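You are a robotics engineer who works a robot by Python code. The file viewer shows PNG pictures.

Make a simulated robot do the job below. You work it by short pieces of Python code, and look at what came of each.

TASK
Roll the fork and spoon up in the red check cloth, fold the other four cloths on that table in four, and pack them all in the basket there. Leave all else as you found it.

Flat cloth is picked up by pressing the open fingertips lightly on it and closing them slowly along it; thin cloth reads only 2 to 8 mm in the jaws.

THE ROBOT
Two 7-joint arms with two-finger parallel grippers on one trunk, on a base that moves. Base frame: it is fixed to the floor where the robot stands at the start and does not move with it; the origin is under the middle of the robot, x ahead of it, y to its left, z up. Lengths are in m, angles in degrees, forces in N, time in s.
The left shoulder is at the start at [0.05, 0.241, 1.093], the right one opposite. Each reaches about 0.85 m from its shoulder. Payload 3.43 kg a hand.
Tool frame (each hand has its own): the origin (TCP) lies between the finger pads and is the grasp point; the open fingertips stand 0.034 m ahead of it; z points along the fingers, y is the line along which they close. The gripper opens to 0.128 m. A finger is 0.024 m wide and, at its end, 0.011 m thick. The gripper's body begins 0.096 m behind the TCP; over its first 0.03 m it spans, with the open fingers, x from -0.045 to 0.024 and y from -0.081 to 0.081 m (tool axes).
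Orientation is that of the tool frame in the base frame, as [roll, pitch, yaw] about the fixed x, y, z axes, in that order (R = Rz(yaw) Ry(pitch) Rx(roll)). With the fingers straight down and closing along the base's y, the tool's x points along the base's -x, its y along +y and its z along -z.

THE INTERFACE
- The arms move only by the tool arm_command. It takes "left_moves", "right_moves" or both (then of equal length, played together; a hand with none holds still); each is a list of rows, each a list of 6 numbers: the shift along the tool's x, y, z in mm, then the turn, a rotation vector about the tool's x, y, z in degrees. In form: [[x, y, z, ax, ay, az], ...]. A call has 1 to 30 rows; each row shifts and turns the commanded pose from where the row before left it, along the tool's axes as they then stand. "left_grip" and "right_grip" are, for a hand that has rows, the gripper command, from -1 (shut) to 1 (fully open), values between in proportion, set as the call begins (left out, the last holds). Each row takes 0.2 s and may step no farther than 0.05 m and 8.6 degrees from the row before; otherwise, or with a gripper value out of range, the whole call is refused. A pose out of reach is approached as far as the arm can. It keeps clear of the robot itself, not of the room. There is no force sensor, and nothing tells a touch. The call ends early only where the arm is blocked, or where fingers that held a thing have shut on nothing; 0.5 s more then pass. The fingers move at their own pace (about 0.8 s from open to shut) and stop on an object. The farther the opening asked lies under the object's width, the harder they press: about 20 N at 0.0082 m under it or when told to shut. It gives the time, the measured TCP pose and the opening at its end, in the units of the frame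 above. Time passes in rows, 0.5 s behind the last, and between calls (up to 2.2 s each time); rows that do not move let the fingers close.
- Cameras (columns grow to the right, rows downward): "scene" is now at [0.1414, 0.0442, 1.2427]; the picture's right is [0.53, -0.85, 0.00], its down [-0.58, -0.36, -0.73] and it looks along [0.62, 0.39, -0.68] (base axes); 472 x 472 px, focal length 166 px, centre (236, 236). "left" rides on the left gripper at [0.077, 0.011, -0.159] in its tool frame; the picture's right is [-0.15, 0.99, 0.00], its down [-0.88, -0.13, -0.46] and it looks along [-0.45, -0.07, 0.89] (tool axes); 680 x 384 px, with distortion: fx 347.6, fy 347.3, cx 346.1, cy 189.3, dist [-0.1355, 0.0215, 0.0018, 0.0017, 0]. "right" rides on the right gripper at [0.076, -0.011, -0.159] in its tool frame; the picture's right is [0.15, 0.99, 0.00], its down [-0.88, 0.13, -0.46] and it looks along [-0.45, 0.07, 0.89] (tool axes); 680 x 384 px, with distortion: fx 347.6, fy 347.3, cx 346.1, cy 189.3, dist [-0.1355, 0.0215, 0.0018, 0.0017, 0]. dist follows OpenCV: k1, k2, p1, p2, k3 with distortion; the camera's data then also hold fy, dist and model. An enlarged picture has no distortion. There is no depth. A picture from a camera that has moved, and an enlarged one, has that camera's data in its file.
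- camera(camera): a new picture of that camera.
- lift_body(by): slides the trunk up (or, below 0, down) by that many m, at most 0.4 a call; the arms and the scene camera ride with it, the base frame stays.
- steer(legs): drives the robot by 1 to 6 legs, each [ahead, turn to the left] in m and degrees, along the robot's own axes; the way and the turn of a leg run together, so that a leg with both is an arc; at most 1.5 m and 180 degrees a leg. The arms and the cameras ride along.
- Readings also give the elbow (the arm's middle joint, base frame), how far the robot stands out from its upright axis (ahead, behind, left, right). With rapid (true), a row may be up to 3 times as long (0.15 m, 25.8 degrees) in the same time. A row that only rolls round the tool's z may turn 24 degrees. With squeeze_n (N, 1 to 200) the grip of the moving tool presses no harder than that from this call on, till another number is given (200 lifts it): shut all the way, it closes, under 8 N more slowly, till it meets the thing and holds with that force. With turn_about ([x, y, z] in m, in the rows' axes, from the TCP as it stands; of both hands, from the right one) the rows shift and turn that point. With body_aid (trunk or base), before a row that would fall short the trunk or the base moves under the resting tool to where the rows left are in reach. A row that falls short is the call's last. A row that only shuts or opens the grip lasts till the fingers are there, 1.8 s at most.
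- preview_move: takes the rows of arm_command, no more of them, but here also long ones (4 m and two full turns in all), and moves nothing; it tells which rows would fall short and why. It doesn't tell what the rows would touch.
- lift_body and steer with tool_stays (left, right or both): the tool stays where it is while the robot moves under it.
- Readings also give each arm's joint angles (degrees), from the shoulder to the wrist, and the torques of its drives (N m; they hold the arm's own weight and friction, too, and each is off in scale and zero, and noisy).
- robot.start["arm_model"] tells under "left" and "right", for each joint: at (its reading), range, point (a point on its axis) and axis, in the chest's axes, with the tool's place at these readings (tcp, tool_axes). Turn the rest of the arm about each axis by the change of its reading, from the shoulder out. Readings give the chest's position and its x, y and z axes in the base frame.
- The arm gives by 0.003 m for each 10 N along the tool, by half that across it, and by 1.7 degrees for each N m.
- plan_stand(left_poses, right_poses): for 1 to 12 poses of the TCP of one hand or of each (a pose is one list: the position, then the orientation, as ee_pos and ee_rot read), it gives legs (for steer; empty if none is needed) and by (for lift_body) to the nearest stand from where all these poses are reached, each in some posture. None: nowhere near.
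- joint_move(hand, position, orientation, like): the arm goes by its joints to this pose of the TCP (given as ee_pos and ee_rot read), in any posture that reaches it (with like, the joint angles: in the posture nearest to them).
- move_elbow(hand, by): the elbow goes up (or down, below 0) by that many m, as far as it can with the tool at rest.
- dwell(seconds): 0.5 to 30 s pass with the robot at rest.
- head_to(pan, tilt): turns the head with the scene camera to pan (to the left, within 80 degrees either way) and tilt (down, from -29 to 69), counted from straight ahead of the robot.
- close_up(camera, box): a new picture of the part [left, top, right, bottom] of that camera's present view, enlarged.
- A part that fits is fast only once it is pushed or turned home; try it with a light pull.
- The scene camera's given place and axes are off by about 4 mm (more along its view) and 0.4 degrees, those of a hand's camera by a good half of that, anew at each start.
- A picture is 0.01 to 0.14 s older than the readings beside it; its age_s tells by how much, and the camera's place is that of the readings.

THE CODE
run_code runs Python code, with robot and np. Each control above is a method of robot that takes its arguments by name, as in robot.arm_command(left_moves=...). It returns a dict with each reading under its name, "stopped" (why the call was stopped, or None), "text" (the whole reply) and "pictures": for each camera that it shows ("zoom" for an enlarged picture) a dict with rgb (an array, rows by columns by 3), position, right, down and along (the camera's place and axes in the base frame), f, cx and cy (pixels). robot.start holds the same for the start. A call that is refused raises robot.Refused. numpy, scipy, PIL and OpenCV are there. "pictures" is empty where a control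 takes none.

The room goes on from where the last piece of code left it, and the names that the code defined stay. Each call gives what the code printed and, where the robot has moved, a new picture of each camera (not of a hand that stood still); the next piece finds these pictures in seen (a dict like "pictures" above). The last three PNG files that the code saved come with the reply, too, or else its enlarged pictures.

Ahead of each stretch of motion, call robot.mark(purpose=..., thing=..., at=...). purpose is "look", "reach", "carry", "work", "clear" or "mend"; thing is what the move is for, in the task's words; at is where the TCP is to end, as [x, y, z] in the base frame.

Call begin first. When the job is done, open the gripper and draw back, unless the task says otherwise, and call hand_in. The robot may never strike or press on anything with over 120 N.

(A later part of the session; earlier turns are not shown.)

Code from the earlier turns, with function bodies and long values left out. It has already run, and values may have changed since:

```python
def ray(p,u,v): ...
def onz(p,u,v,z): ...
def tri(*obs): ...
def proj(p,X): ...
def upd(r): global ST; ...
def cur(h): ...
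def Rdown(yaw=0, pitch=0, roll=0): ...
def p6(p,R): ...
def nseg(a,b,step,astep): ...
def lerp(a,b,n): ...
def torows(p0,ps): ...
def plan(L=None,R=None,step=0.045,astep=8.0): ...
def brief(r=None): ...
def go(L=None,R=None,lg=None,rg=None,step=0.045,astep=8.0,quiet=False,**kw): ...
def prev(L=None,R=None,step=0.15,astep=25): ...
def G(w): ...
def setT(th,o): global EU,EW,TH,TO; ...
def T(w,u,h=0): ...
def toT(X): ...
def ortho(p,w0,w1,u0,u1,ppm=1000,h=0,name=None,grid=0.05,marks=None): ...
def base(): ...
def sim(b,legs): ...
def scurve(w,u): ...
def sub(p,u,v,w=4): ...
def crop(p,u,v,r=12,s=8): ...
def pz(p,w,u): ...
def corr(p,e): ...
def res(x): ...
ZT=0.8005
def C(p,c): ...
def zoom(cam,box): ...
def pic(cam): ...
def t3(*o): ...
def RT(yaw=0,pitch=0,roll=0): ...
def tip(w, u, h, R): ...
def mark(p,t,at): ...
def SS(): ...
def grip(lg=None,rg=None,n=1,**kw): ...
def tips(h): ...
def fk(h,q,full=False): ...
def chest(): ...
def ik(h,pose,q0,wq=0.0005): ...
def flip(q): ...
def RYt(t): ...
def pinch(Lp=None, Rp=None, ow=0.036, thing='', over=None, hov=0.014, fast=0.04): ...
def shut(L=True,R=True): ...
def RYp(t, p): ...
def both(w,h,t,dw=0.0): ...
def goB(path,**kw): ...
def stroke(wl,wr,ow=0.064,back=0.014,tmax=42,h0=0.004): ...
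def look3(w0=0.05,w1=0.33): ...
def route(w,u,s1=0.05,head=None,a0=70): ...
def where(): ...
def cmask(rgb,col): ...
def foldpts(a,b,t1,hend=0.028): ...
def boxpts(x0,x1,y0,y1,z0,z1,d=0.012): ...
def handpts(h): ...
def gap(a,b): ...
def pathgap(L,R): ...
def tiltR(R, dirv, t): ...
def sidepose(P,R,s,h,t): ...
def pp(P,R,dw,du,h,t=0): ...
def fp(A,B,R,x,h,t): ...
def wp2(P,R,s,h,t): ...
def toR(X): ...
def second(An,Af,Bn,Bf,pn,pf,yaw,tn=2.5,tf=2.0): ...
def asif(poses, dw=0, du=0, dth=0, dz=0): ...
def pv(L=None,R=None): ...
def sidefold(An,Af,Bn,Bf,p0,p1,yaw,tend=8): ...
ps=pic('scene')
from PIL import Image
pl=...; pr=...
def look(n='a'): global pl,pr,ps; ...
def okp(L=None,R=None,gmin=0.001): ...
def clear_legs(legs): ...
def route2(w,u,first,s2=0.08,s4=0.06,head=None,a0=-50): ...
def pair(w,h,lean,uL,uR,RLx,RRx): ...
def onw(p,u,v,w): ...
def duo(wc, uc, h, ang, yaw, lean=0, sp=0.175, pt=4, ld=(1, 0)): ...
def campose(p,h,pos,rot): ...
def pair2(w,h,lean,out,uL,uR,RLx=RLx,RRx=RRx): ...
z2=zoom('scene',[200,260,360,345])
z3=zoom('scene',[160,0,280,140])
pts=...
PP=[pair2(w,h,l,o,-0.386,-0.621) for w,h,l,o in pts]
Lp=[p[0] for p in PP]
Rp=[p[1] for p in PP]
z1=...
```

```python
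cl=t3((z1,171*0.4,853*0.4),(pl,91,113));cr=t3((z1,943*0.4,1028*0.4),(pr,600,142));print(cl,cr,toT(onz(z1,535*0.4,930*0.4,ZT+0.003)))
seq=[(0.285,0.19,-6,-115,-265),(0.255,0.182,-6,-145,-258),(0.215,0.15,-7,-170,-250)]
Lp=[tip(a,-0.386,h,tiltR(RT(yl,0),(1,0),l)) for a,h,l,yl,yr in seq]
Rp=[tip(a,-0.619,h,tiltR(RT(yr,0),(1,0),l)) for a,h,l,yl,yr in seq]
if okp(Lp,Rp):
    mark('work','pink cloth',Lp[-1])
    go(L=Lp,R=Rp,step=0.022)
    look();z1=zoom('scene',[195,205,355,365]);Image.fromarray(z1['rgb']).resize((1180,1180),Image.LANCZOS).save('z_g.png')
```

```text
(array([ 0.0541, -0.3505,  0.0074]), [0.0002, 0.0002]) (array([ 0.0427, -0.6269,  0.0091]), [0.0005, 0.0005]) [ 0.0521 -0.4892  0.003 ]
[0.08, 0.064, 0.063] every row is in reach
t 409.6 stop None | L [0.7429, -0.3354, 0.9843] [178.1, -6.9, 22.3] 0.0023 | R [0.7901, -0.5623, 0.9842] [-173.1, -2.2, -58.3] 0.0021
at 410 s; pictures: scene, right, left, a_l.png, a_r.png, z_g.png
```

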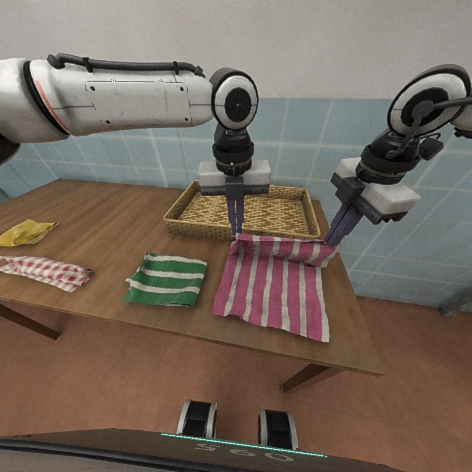

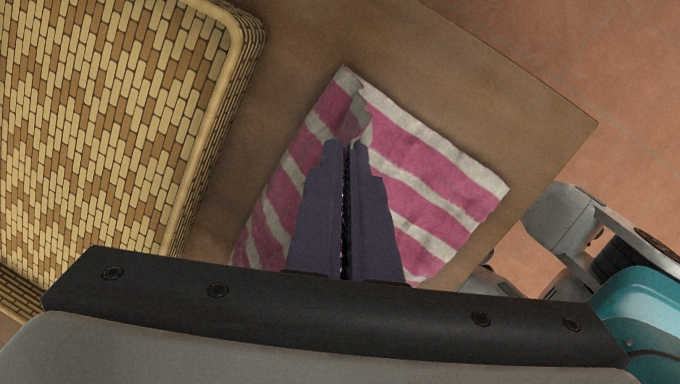

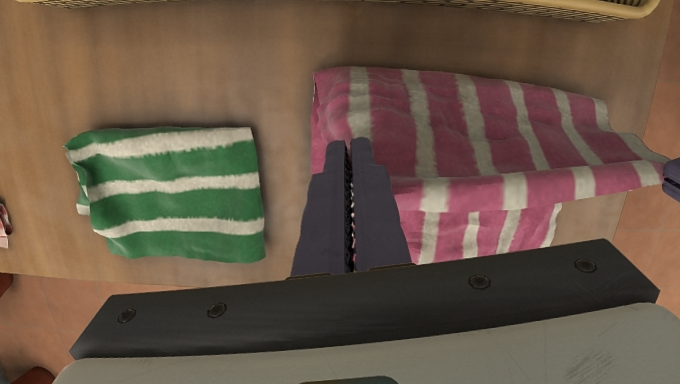

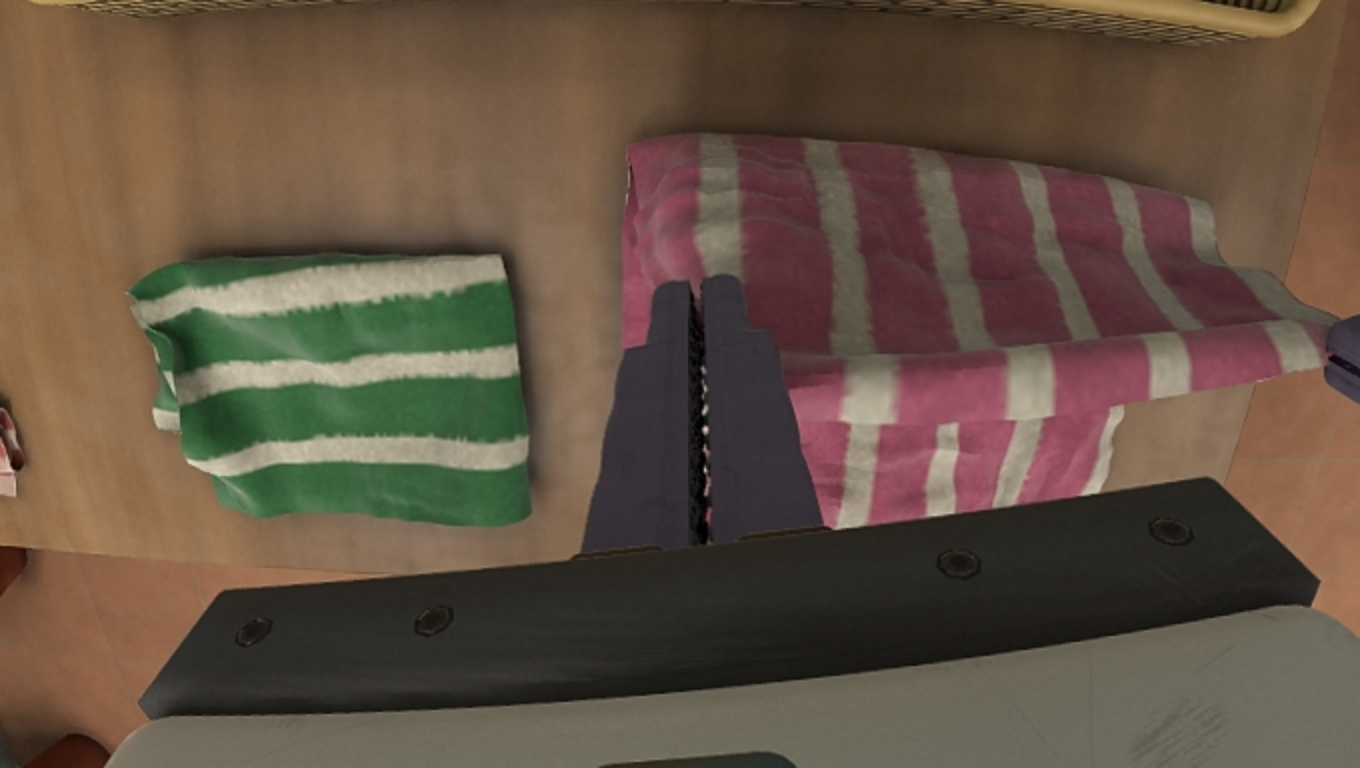

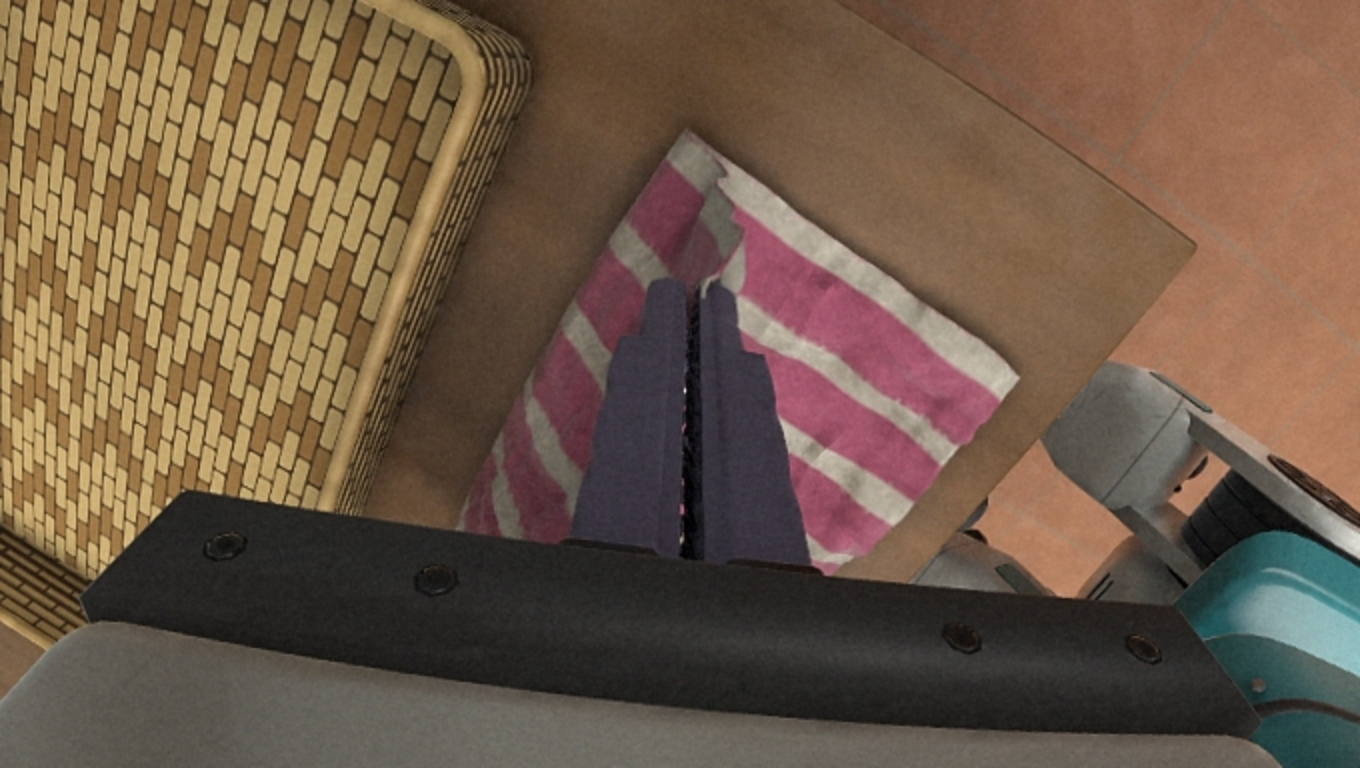

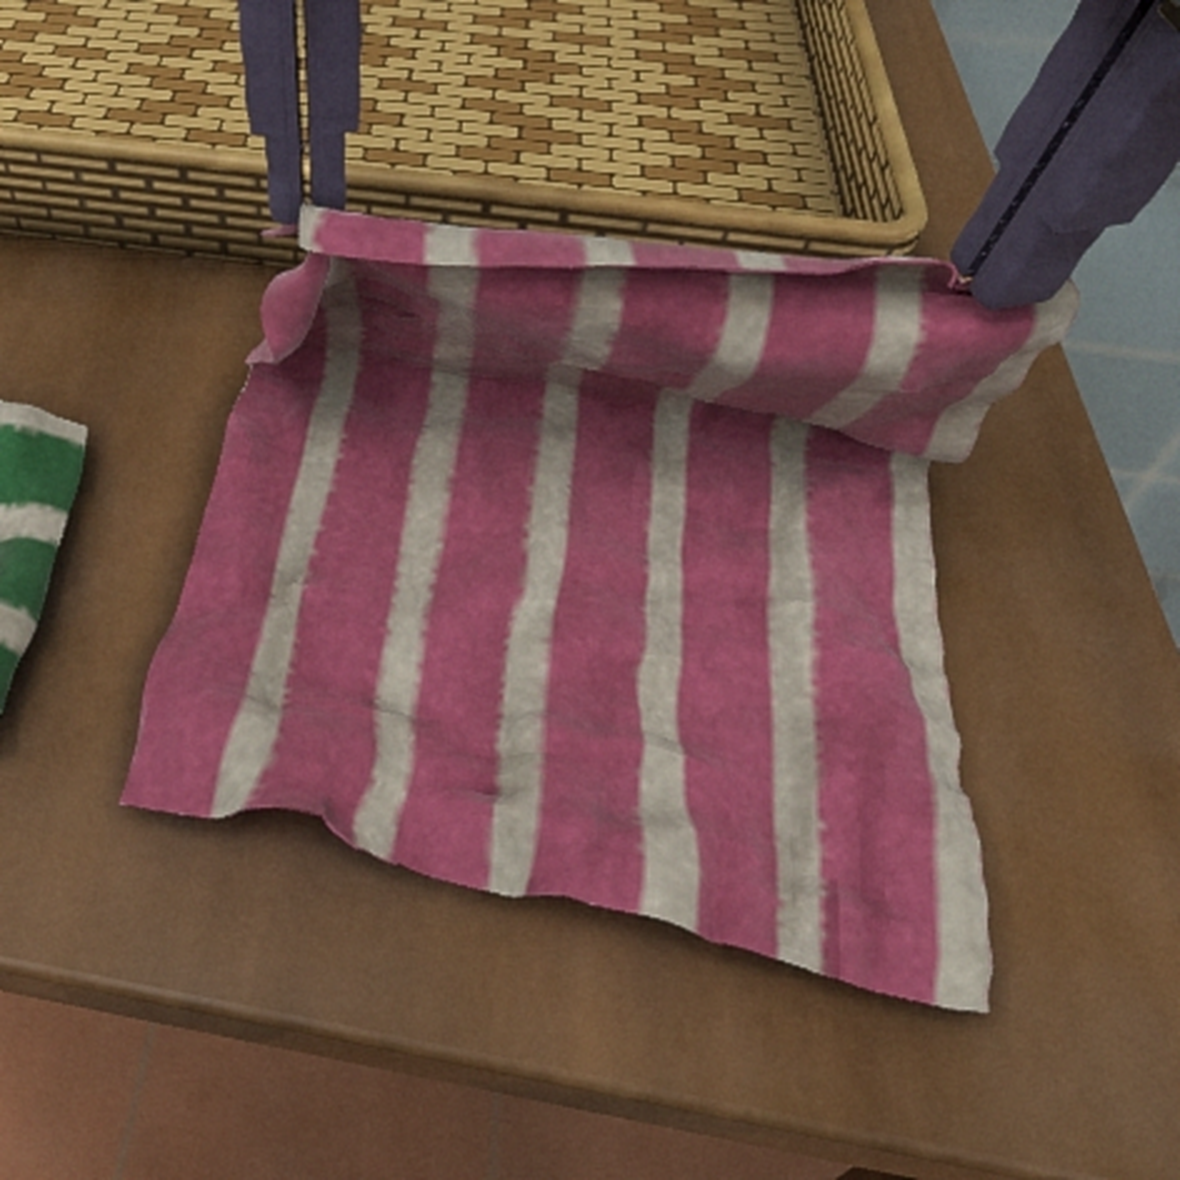

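```python
z2=zoom('scene',[218,222,258,262]);Image.fromarray(z2['rgb']).resize((944,944),Image.LANCZOS).save('z_g.png')
zl=zoom('left',[280,50,440,230]);Image.fromarray(zl['rgb']).resize((1360,770),Image.LANCZOS).save('z_l.png')
print('fold L',toT(onz(pl,314,73,ZT+0.012)),'fold R',toT(onz(pr,344,65,ZT+0.012)),'mid',toT(onz(pl,465,75,ZT+0.012)))
print('edge s5',t3((z1,449*0.4,261*0.4),(pl,434,212)),'edge s4',t3((z1,606*0.4,265*0.4),(pl,515,209)))
```

```text
fold L [ 0.2604 -0.3567  0.012 ] fold R [ 0.2511 -0.6496  0.012 ] mid [ 0.2647 -0.501   0.012 ]
edge s5 (array([ 0.1845, -0.4402,  0.1588]), [0.001, 0.001]) edge s4 (array([ 0.1888, -0.4902,  0.1616]), [0.0012, 0.0012])
at 410 s; pictures: z_g.png, z_l.png
```

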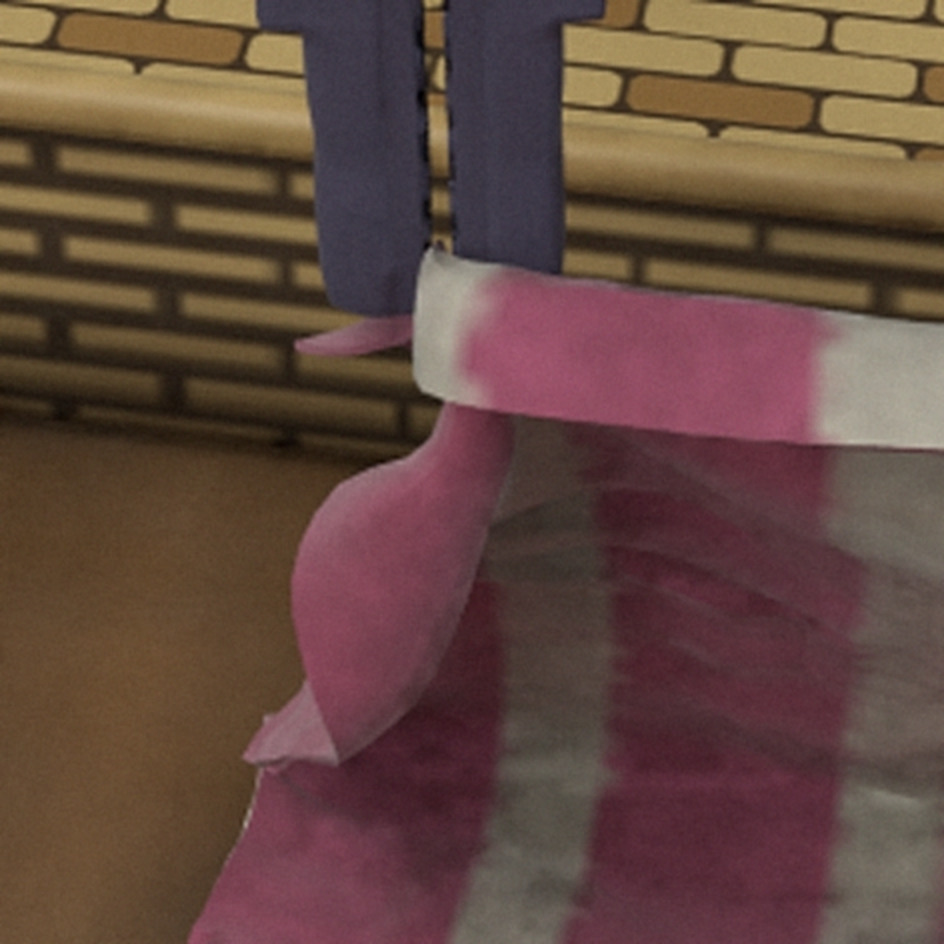

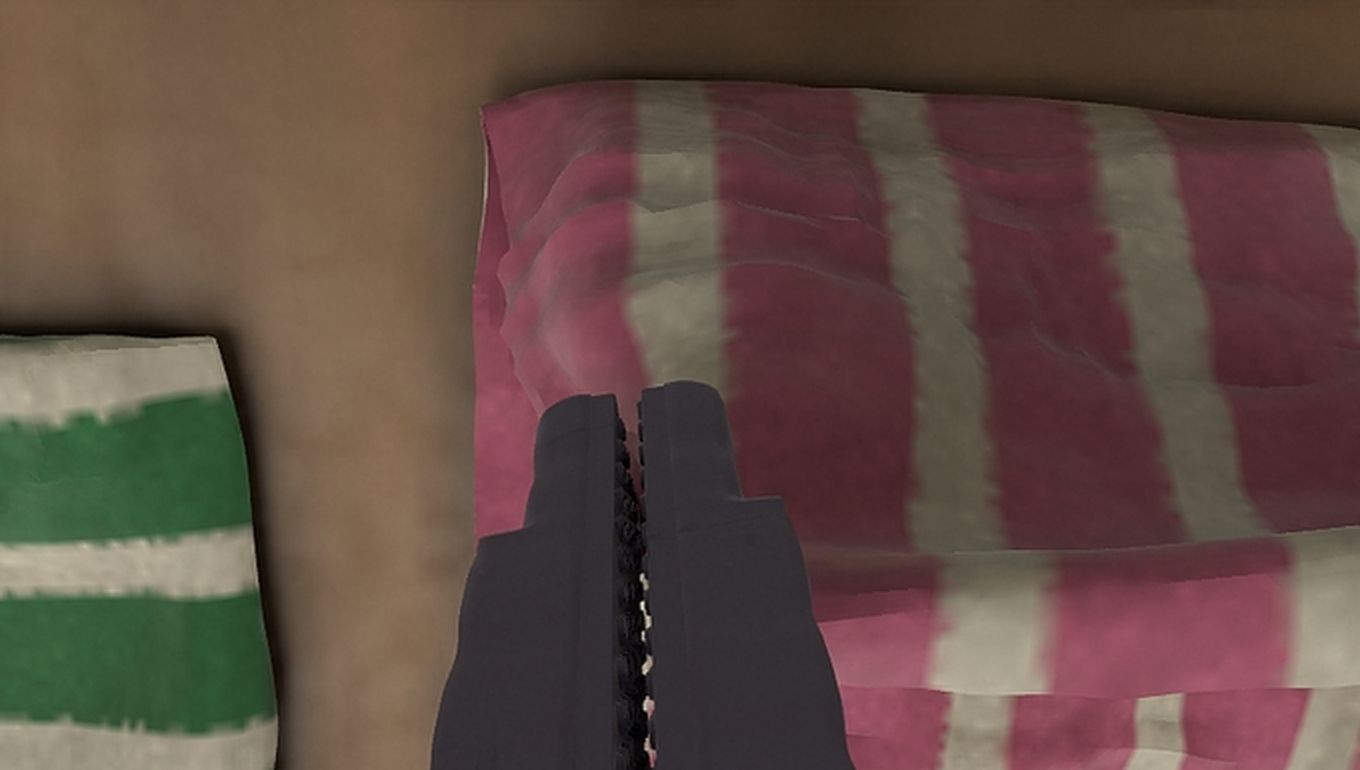

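```python
seq=[(0.17,0.162,0.098,0.016,-8,-176,-245),(0.128,0.116,0.048,0.018,-10,-180,-240),(0.099,0.086,0.013,0.005,-10,-180,-238)]
Lp=[tip(a,-0.386+du,h,tiltR(RT(yl,0),(1,0),l)) for a,b,h,du,l,yl,yr in seq]
Rp=[tip(b,-0.619+du,h,tiltR(RT(yr,0),(1,0),l)) for a,b,h,du,l,yl,yr in seq]
if okp(Lp,Rp):
    mark('work','pink cloth',Lp[-1])
    go(L=Lp,R=Rp,step=[0.022,0.02,0.013])
    look();z1=zoom('scene',[195,225,355,385]);Image.fromarray(z1['rgb']).resize((1180,1180),Image.LANCZOS).save('z_g.png')
```

```text
[0.072, 0.074, 0.071] every row is in reach
t 412.5 stop None | L [0.625, -0.3527, 0.8486] [179.9, -10.0, 11.8] 0.0023 | R [0.6604, -0.5842, 0.8474] [-171.4, -5.0, -46.7] 0.0021
at 413 s; pictures: scene, right, left, a_l.png, a_r.png, z_g.png
```

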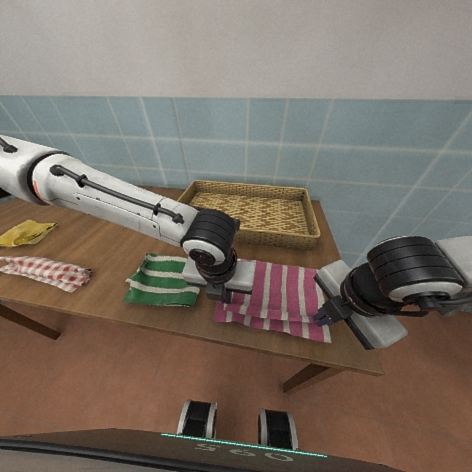

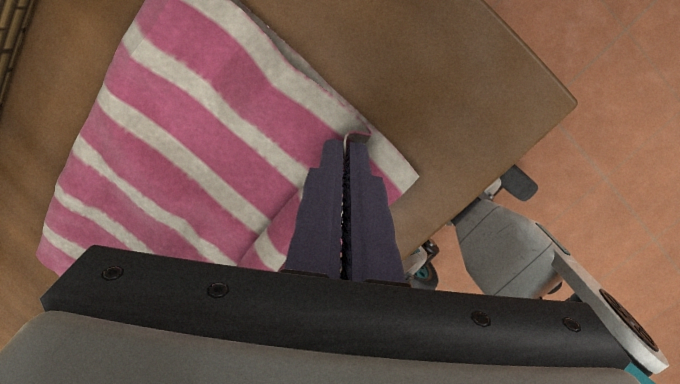

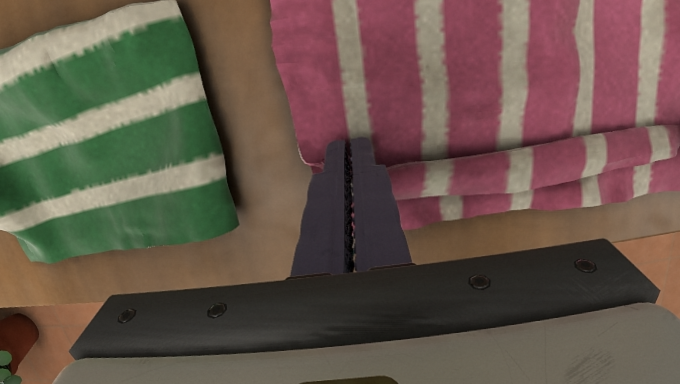

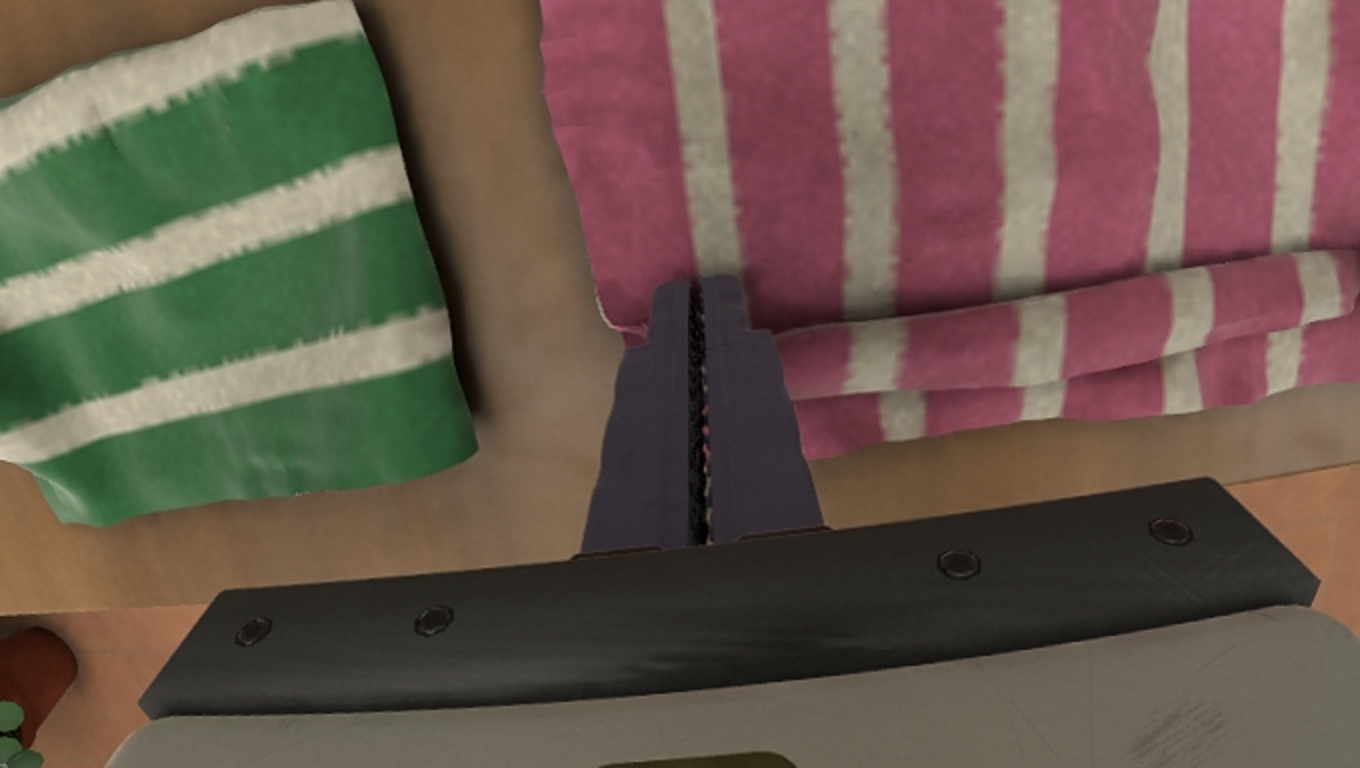

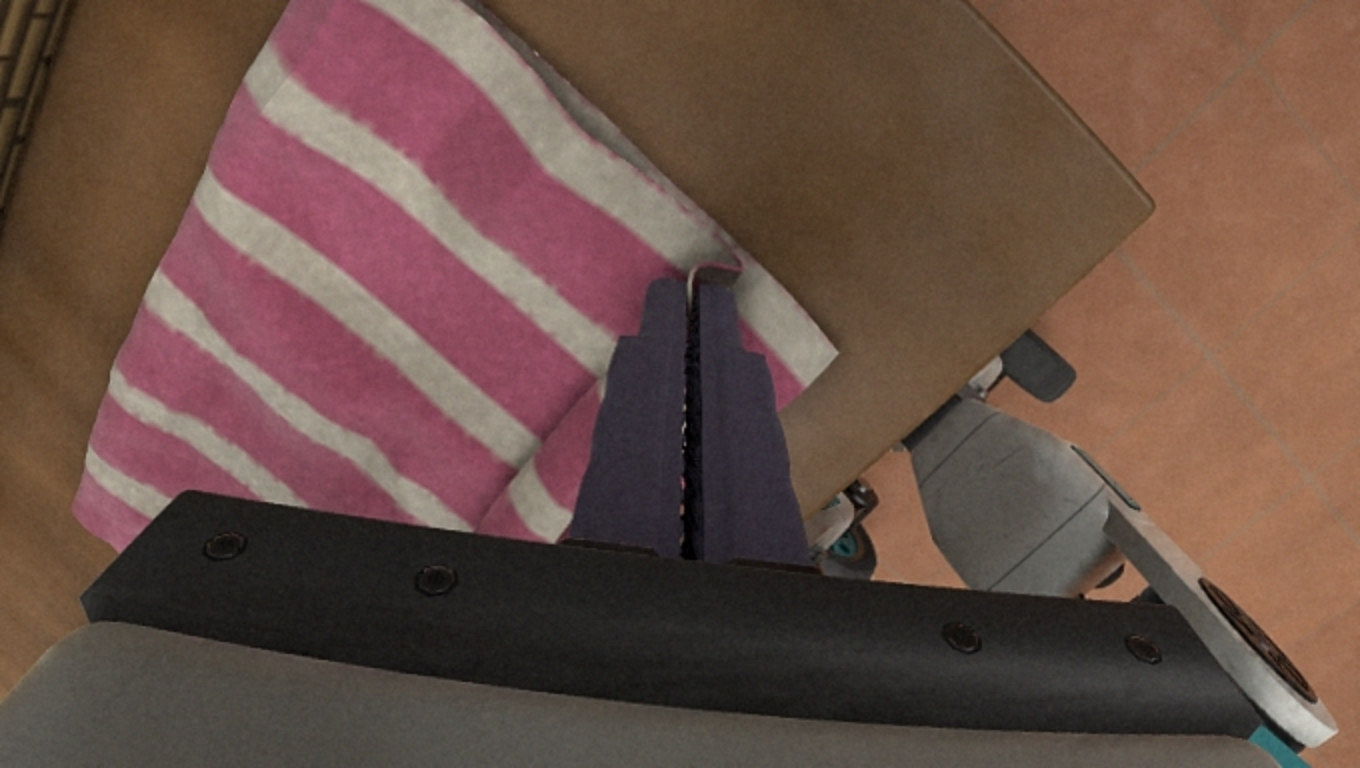

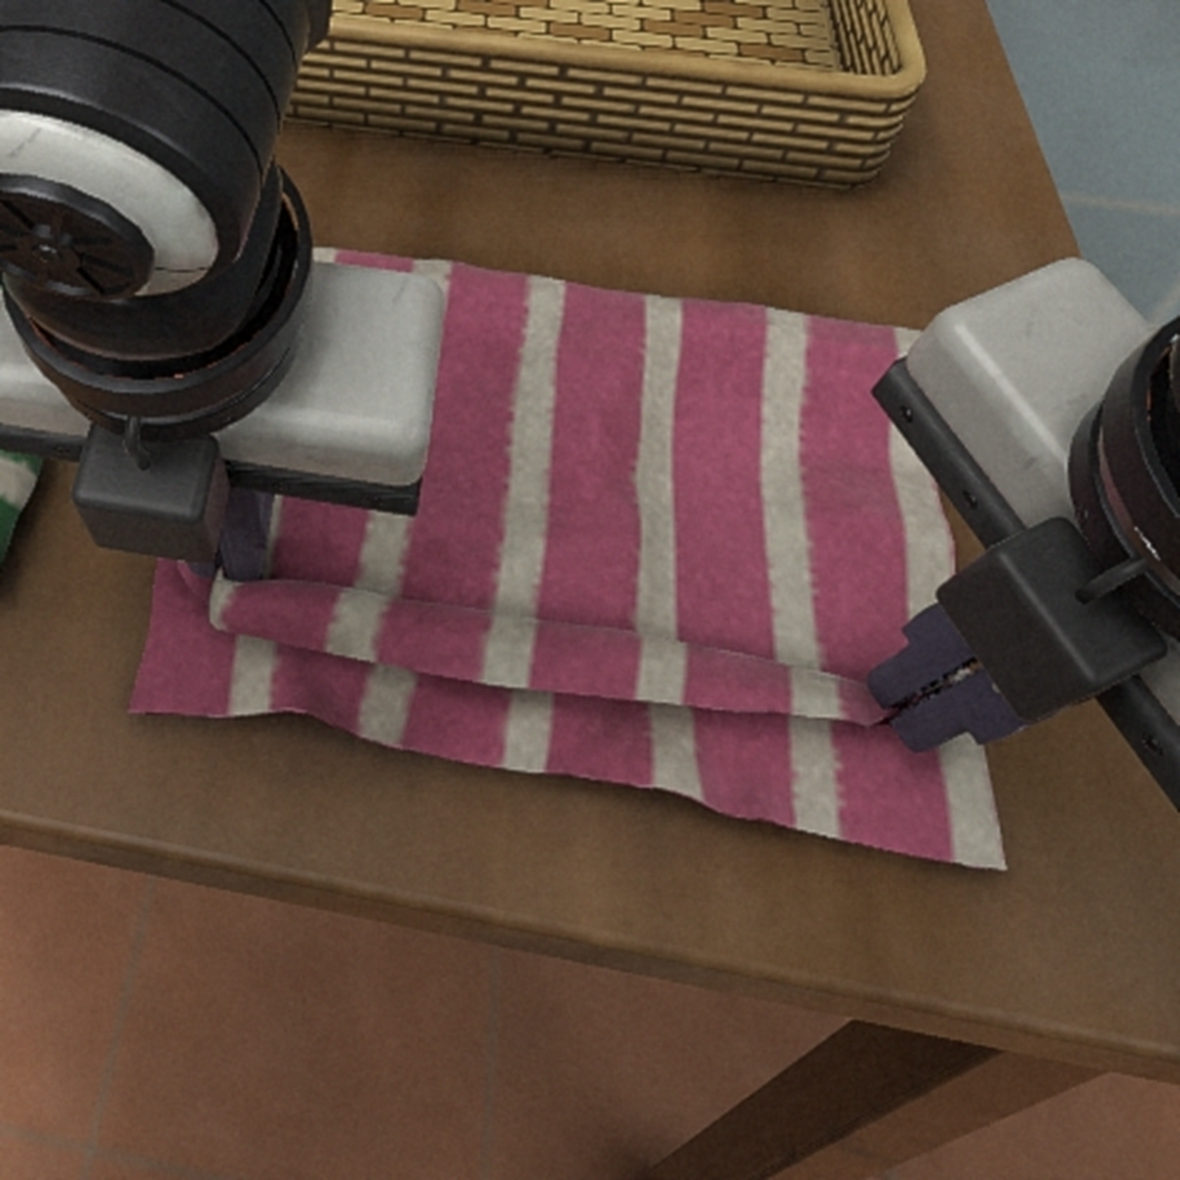

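```python
RLf=RT(-184,5);RRn=RT(-184,-5)
Ra=tiltR(RT(-180,0),(1,0),-10);Rb=tiltR(RT(-238,0),(1,0),-10)
Lp=[tip(0.099,-0.381,0.017,Ra),tip(0.099,-0.381,0.026,Ra),tip(0.11,-0.381,0.05,RT(-180,-7)),tip(0.20,-0.40,0.06,RT(-182,0)),tip(0.24,-0.465,0.055,RT(-184,4)),tip(0.243,-0.505,0.04,RLf)]
Rp=[tip(0.086,-0.614,0.018,Rb),tip(0.086,-0.614,0.028,Rb),tip(0.083,-0.614,0.052,tiltR(RT(-232,0),(1,0),-8)),tip(0.065,-0.60,0.06,RT(-207,-5)),tip(0.05,-0.535,0.055,RT(-188,-5)),tip(0.045,-0.492,0.04,RRn)]
if okp(Lp,Rp):
    mark('clear','pink cloth',Lp[2])
    go(L=Lp[:3],R=Rp[:3],step=[0.003,0.006,0.025],lg=G(0.06),rg=G(0.06),quiet=True)
    mark('reach','pink cloth',Lp[-1])
    go(L=Lp[3:],R=Rp[3:],step=0.04)
    look();z1=zoom('scene',[195,225,355,385]);Image.fromarray(z1['rgb']).resize((1180,1180),Image.LANCZOS).save('z_g.png')
```

```text
[0.071, 0.071, 0.067, 0.049, 0.044, 0.038] every row is in reach
t 416.6 stop None | L [0.8009, -0.4441, 0.8741] [179.8, 5.1, 7.5] 0.0597 | R [0.5986, -0.4726, 0.8744] [-180.0, -4.9, 7.8] 0.0604
at 417 s; pictures: scene, right, left, a_l.png, a_r.png, z_g.png
```

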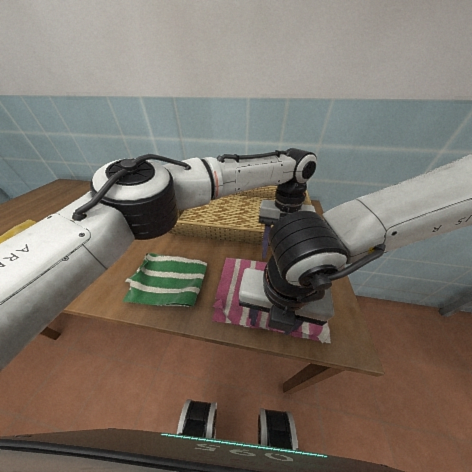

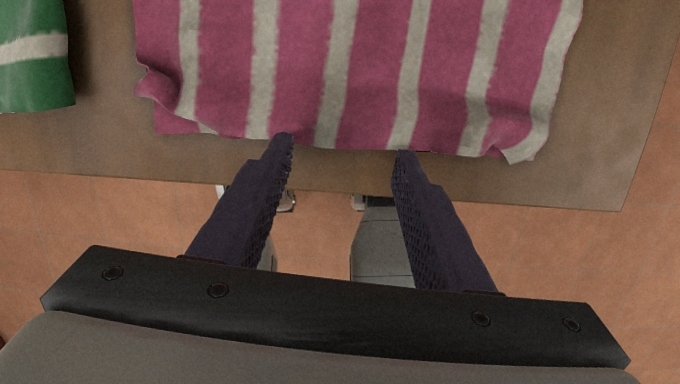

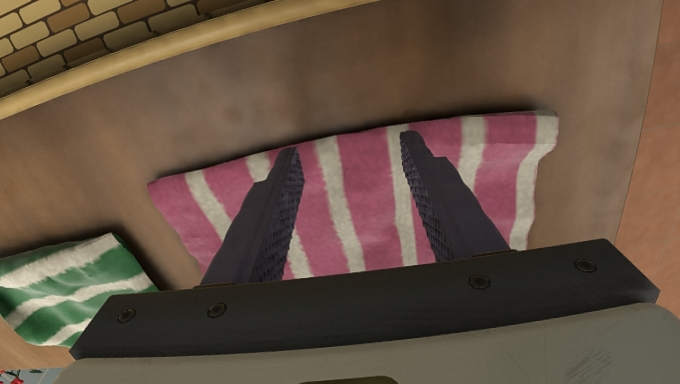

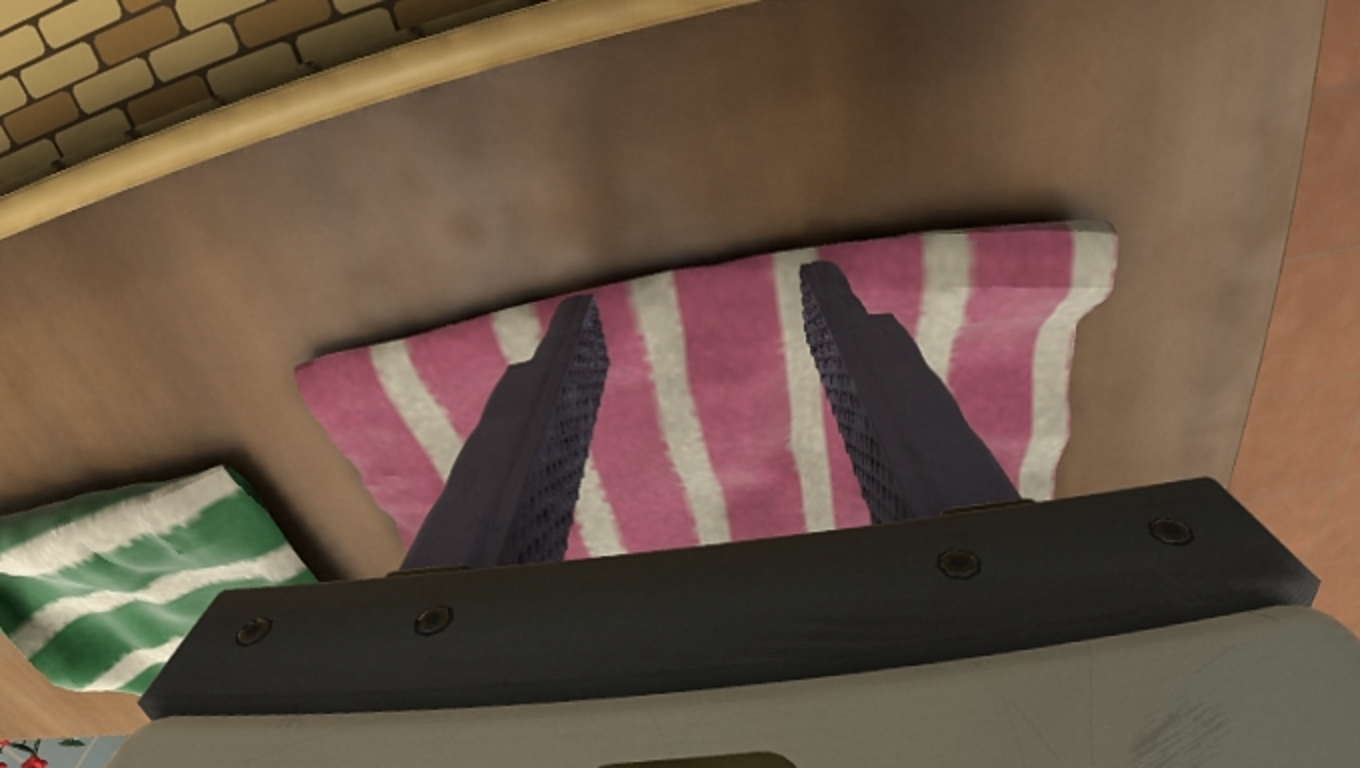

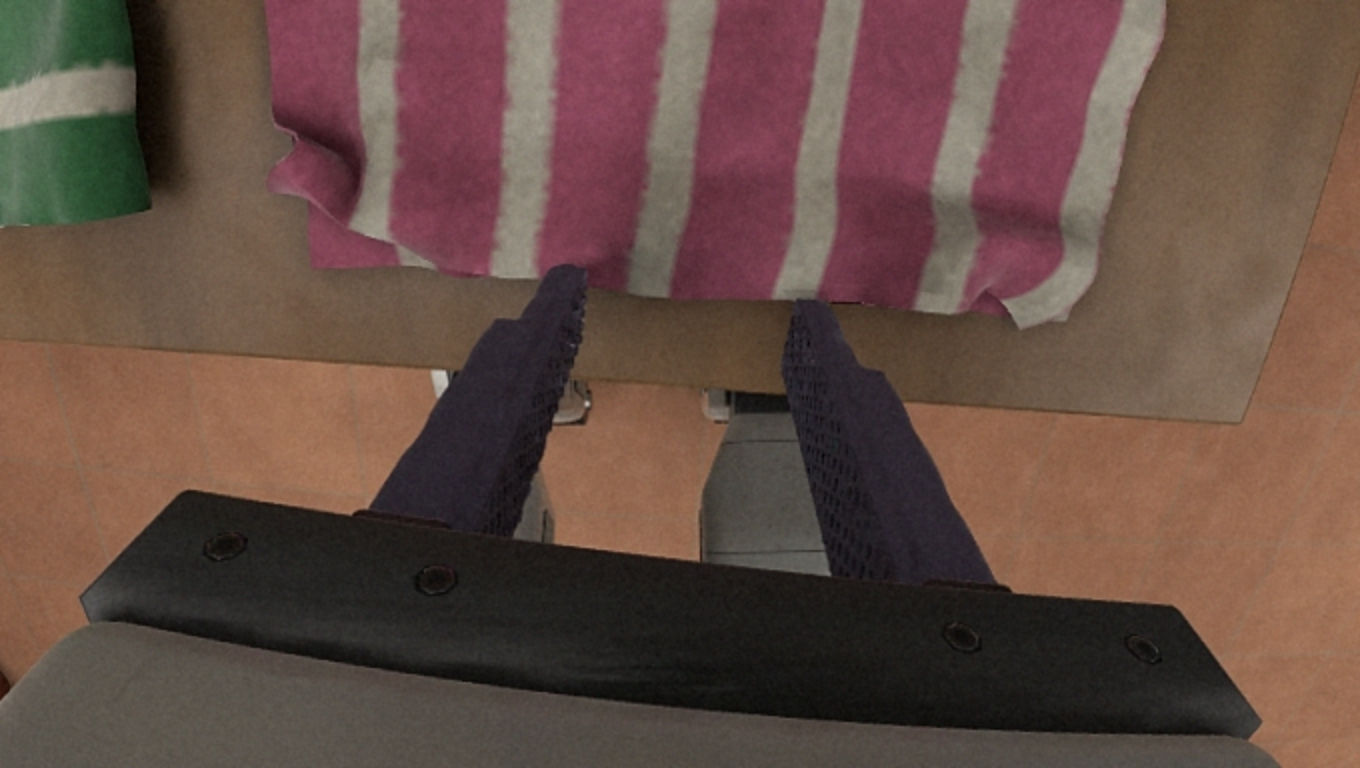

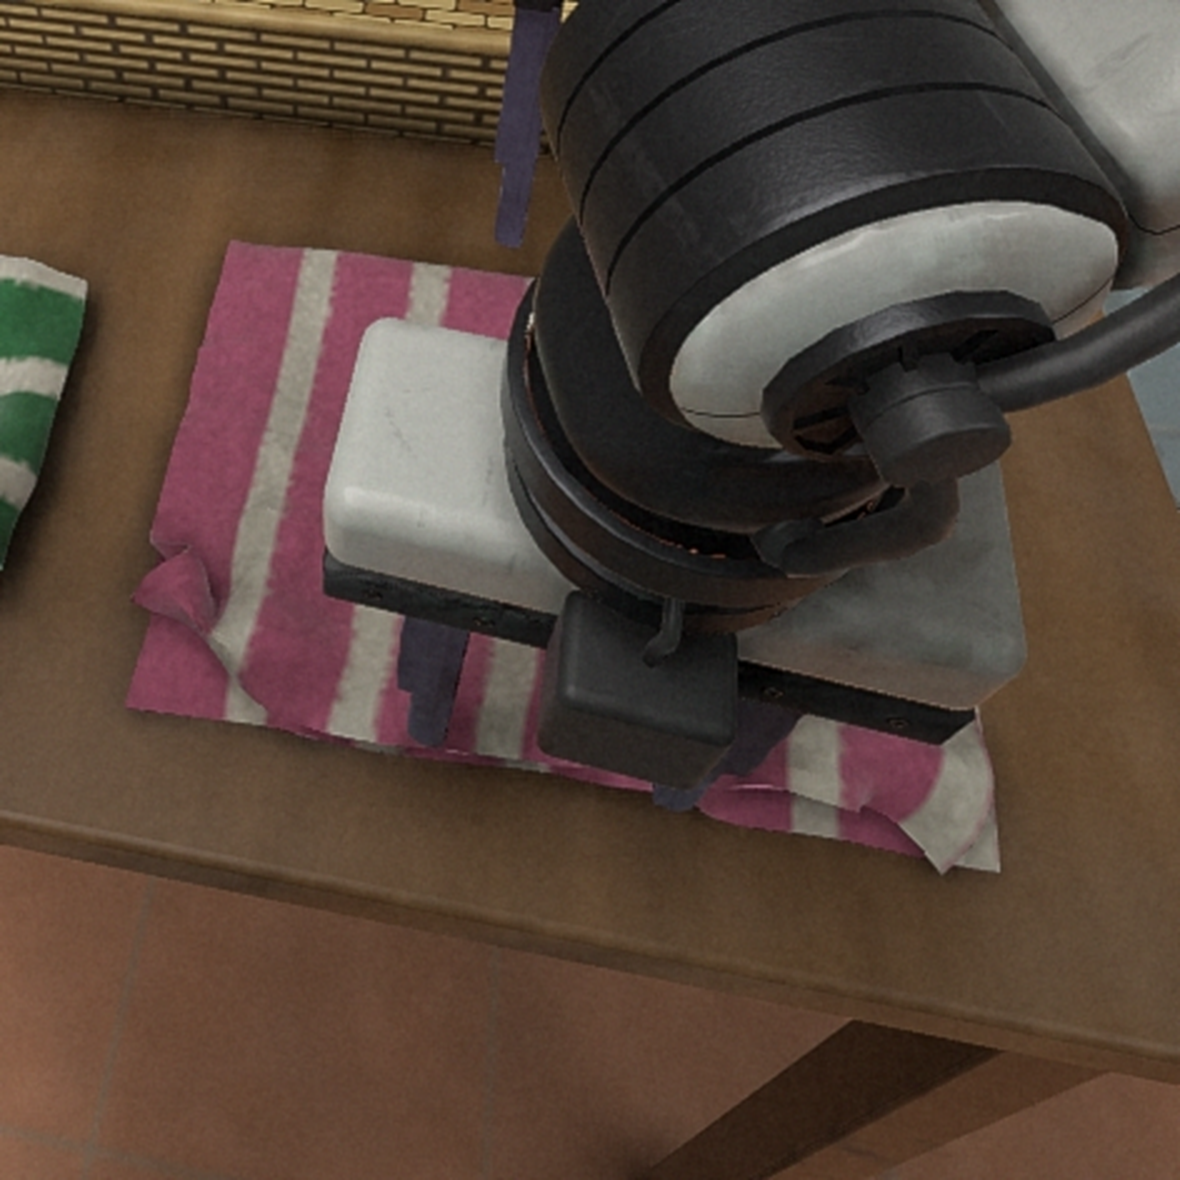

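```python
z2=zoom('scene',[232,305,322,350]);Image.fromarray(z2['rgb']).resize((1416,1416),Image.LANCZOS).save('z_g.png')
zr=zoom('right',[220,90,500,200]);Image.fromarray(zr['rgb']).resize((1360,770),Image.LANCZOS).save('z_r.png')
ortho([pl],0.15,0.32,-0.68,-0.32,ppm=2500,h=0.008,name='o.png');
```

```text
at 417 s; pictures: z_g.png, z_r.png, o.png
```

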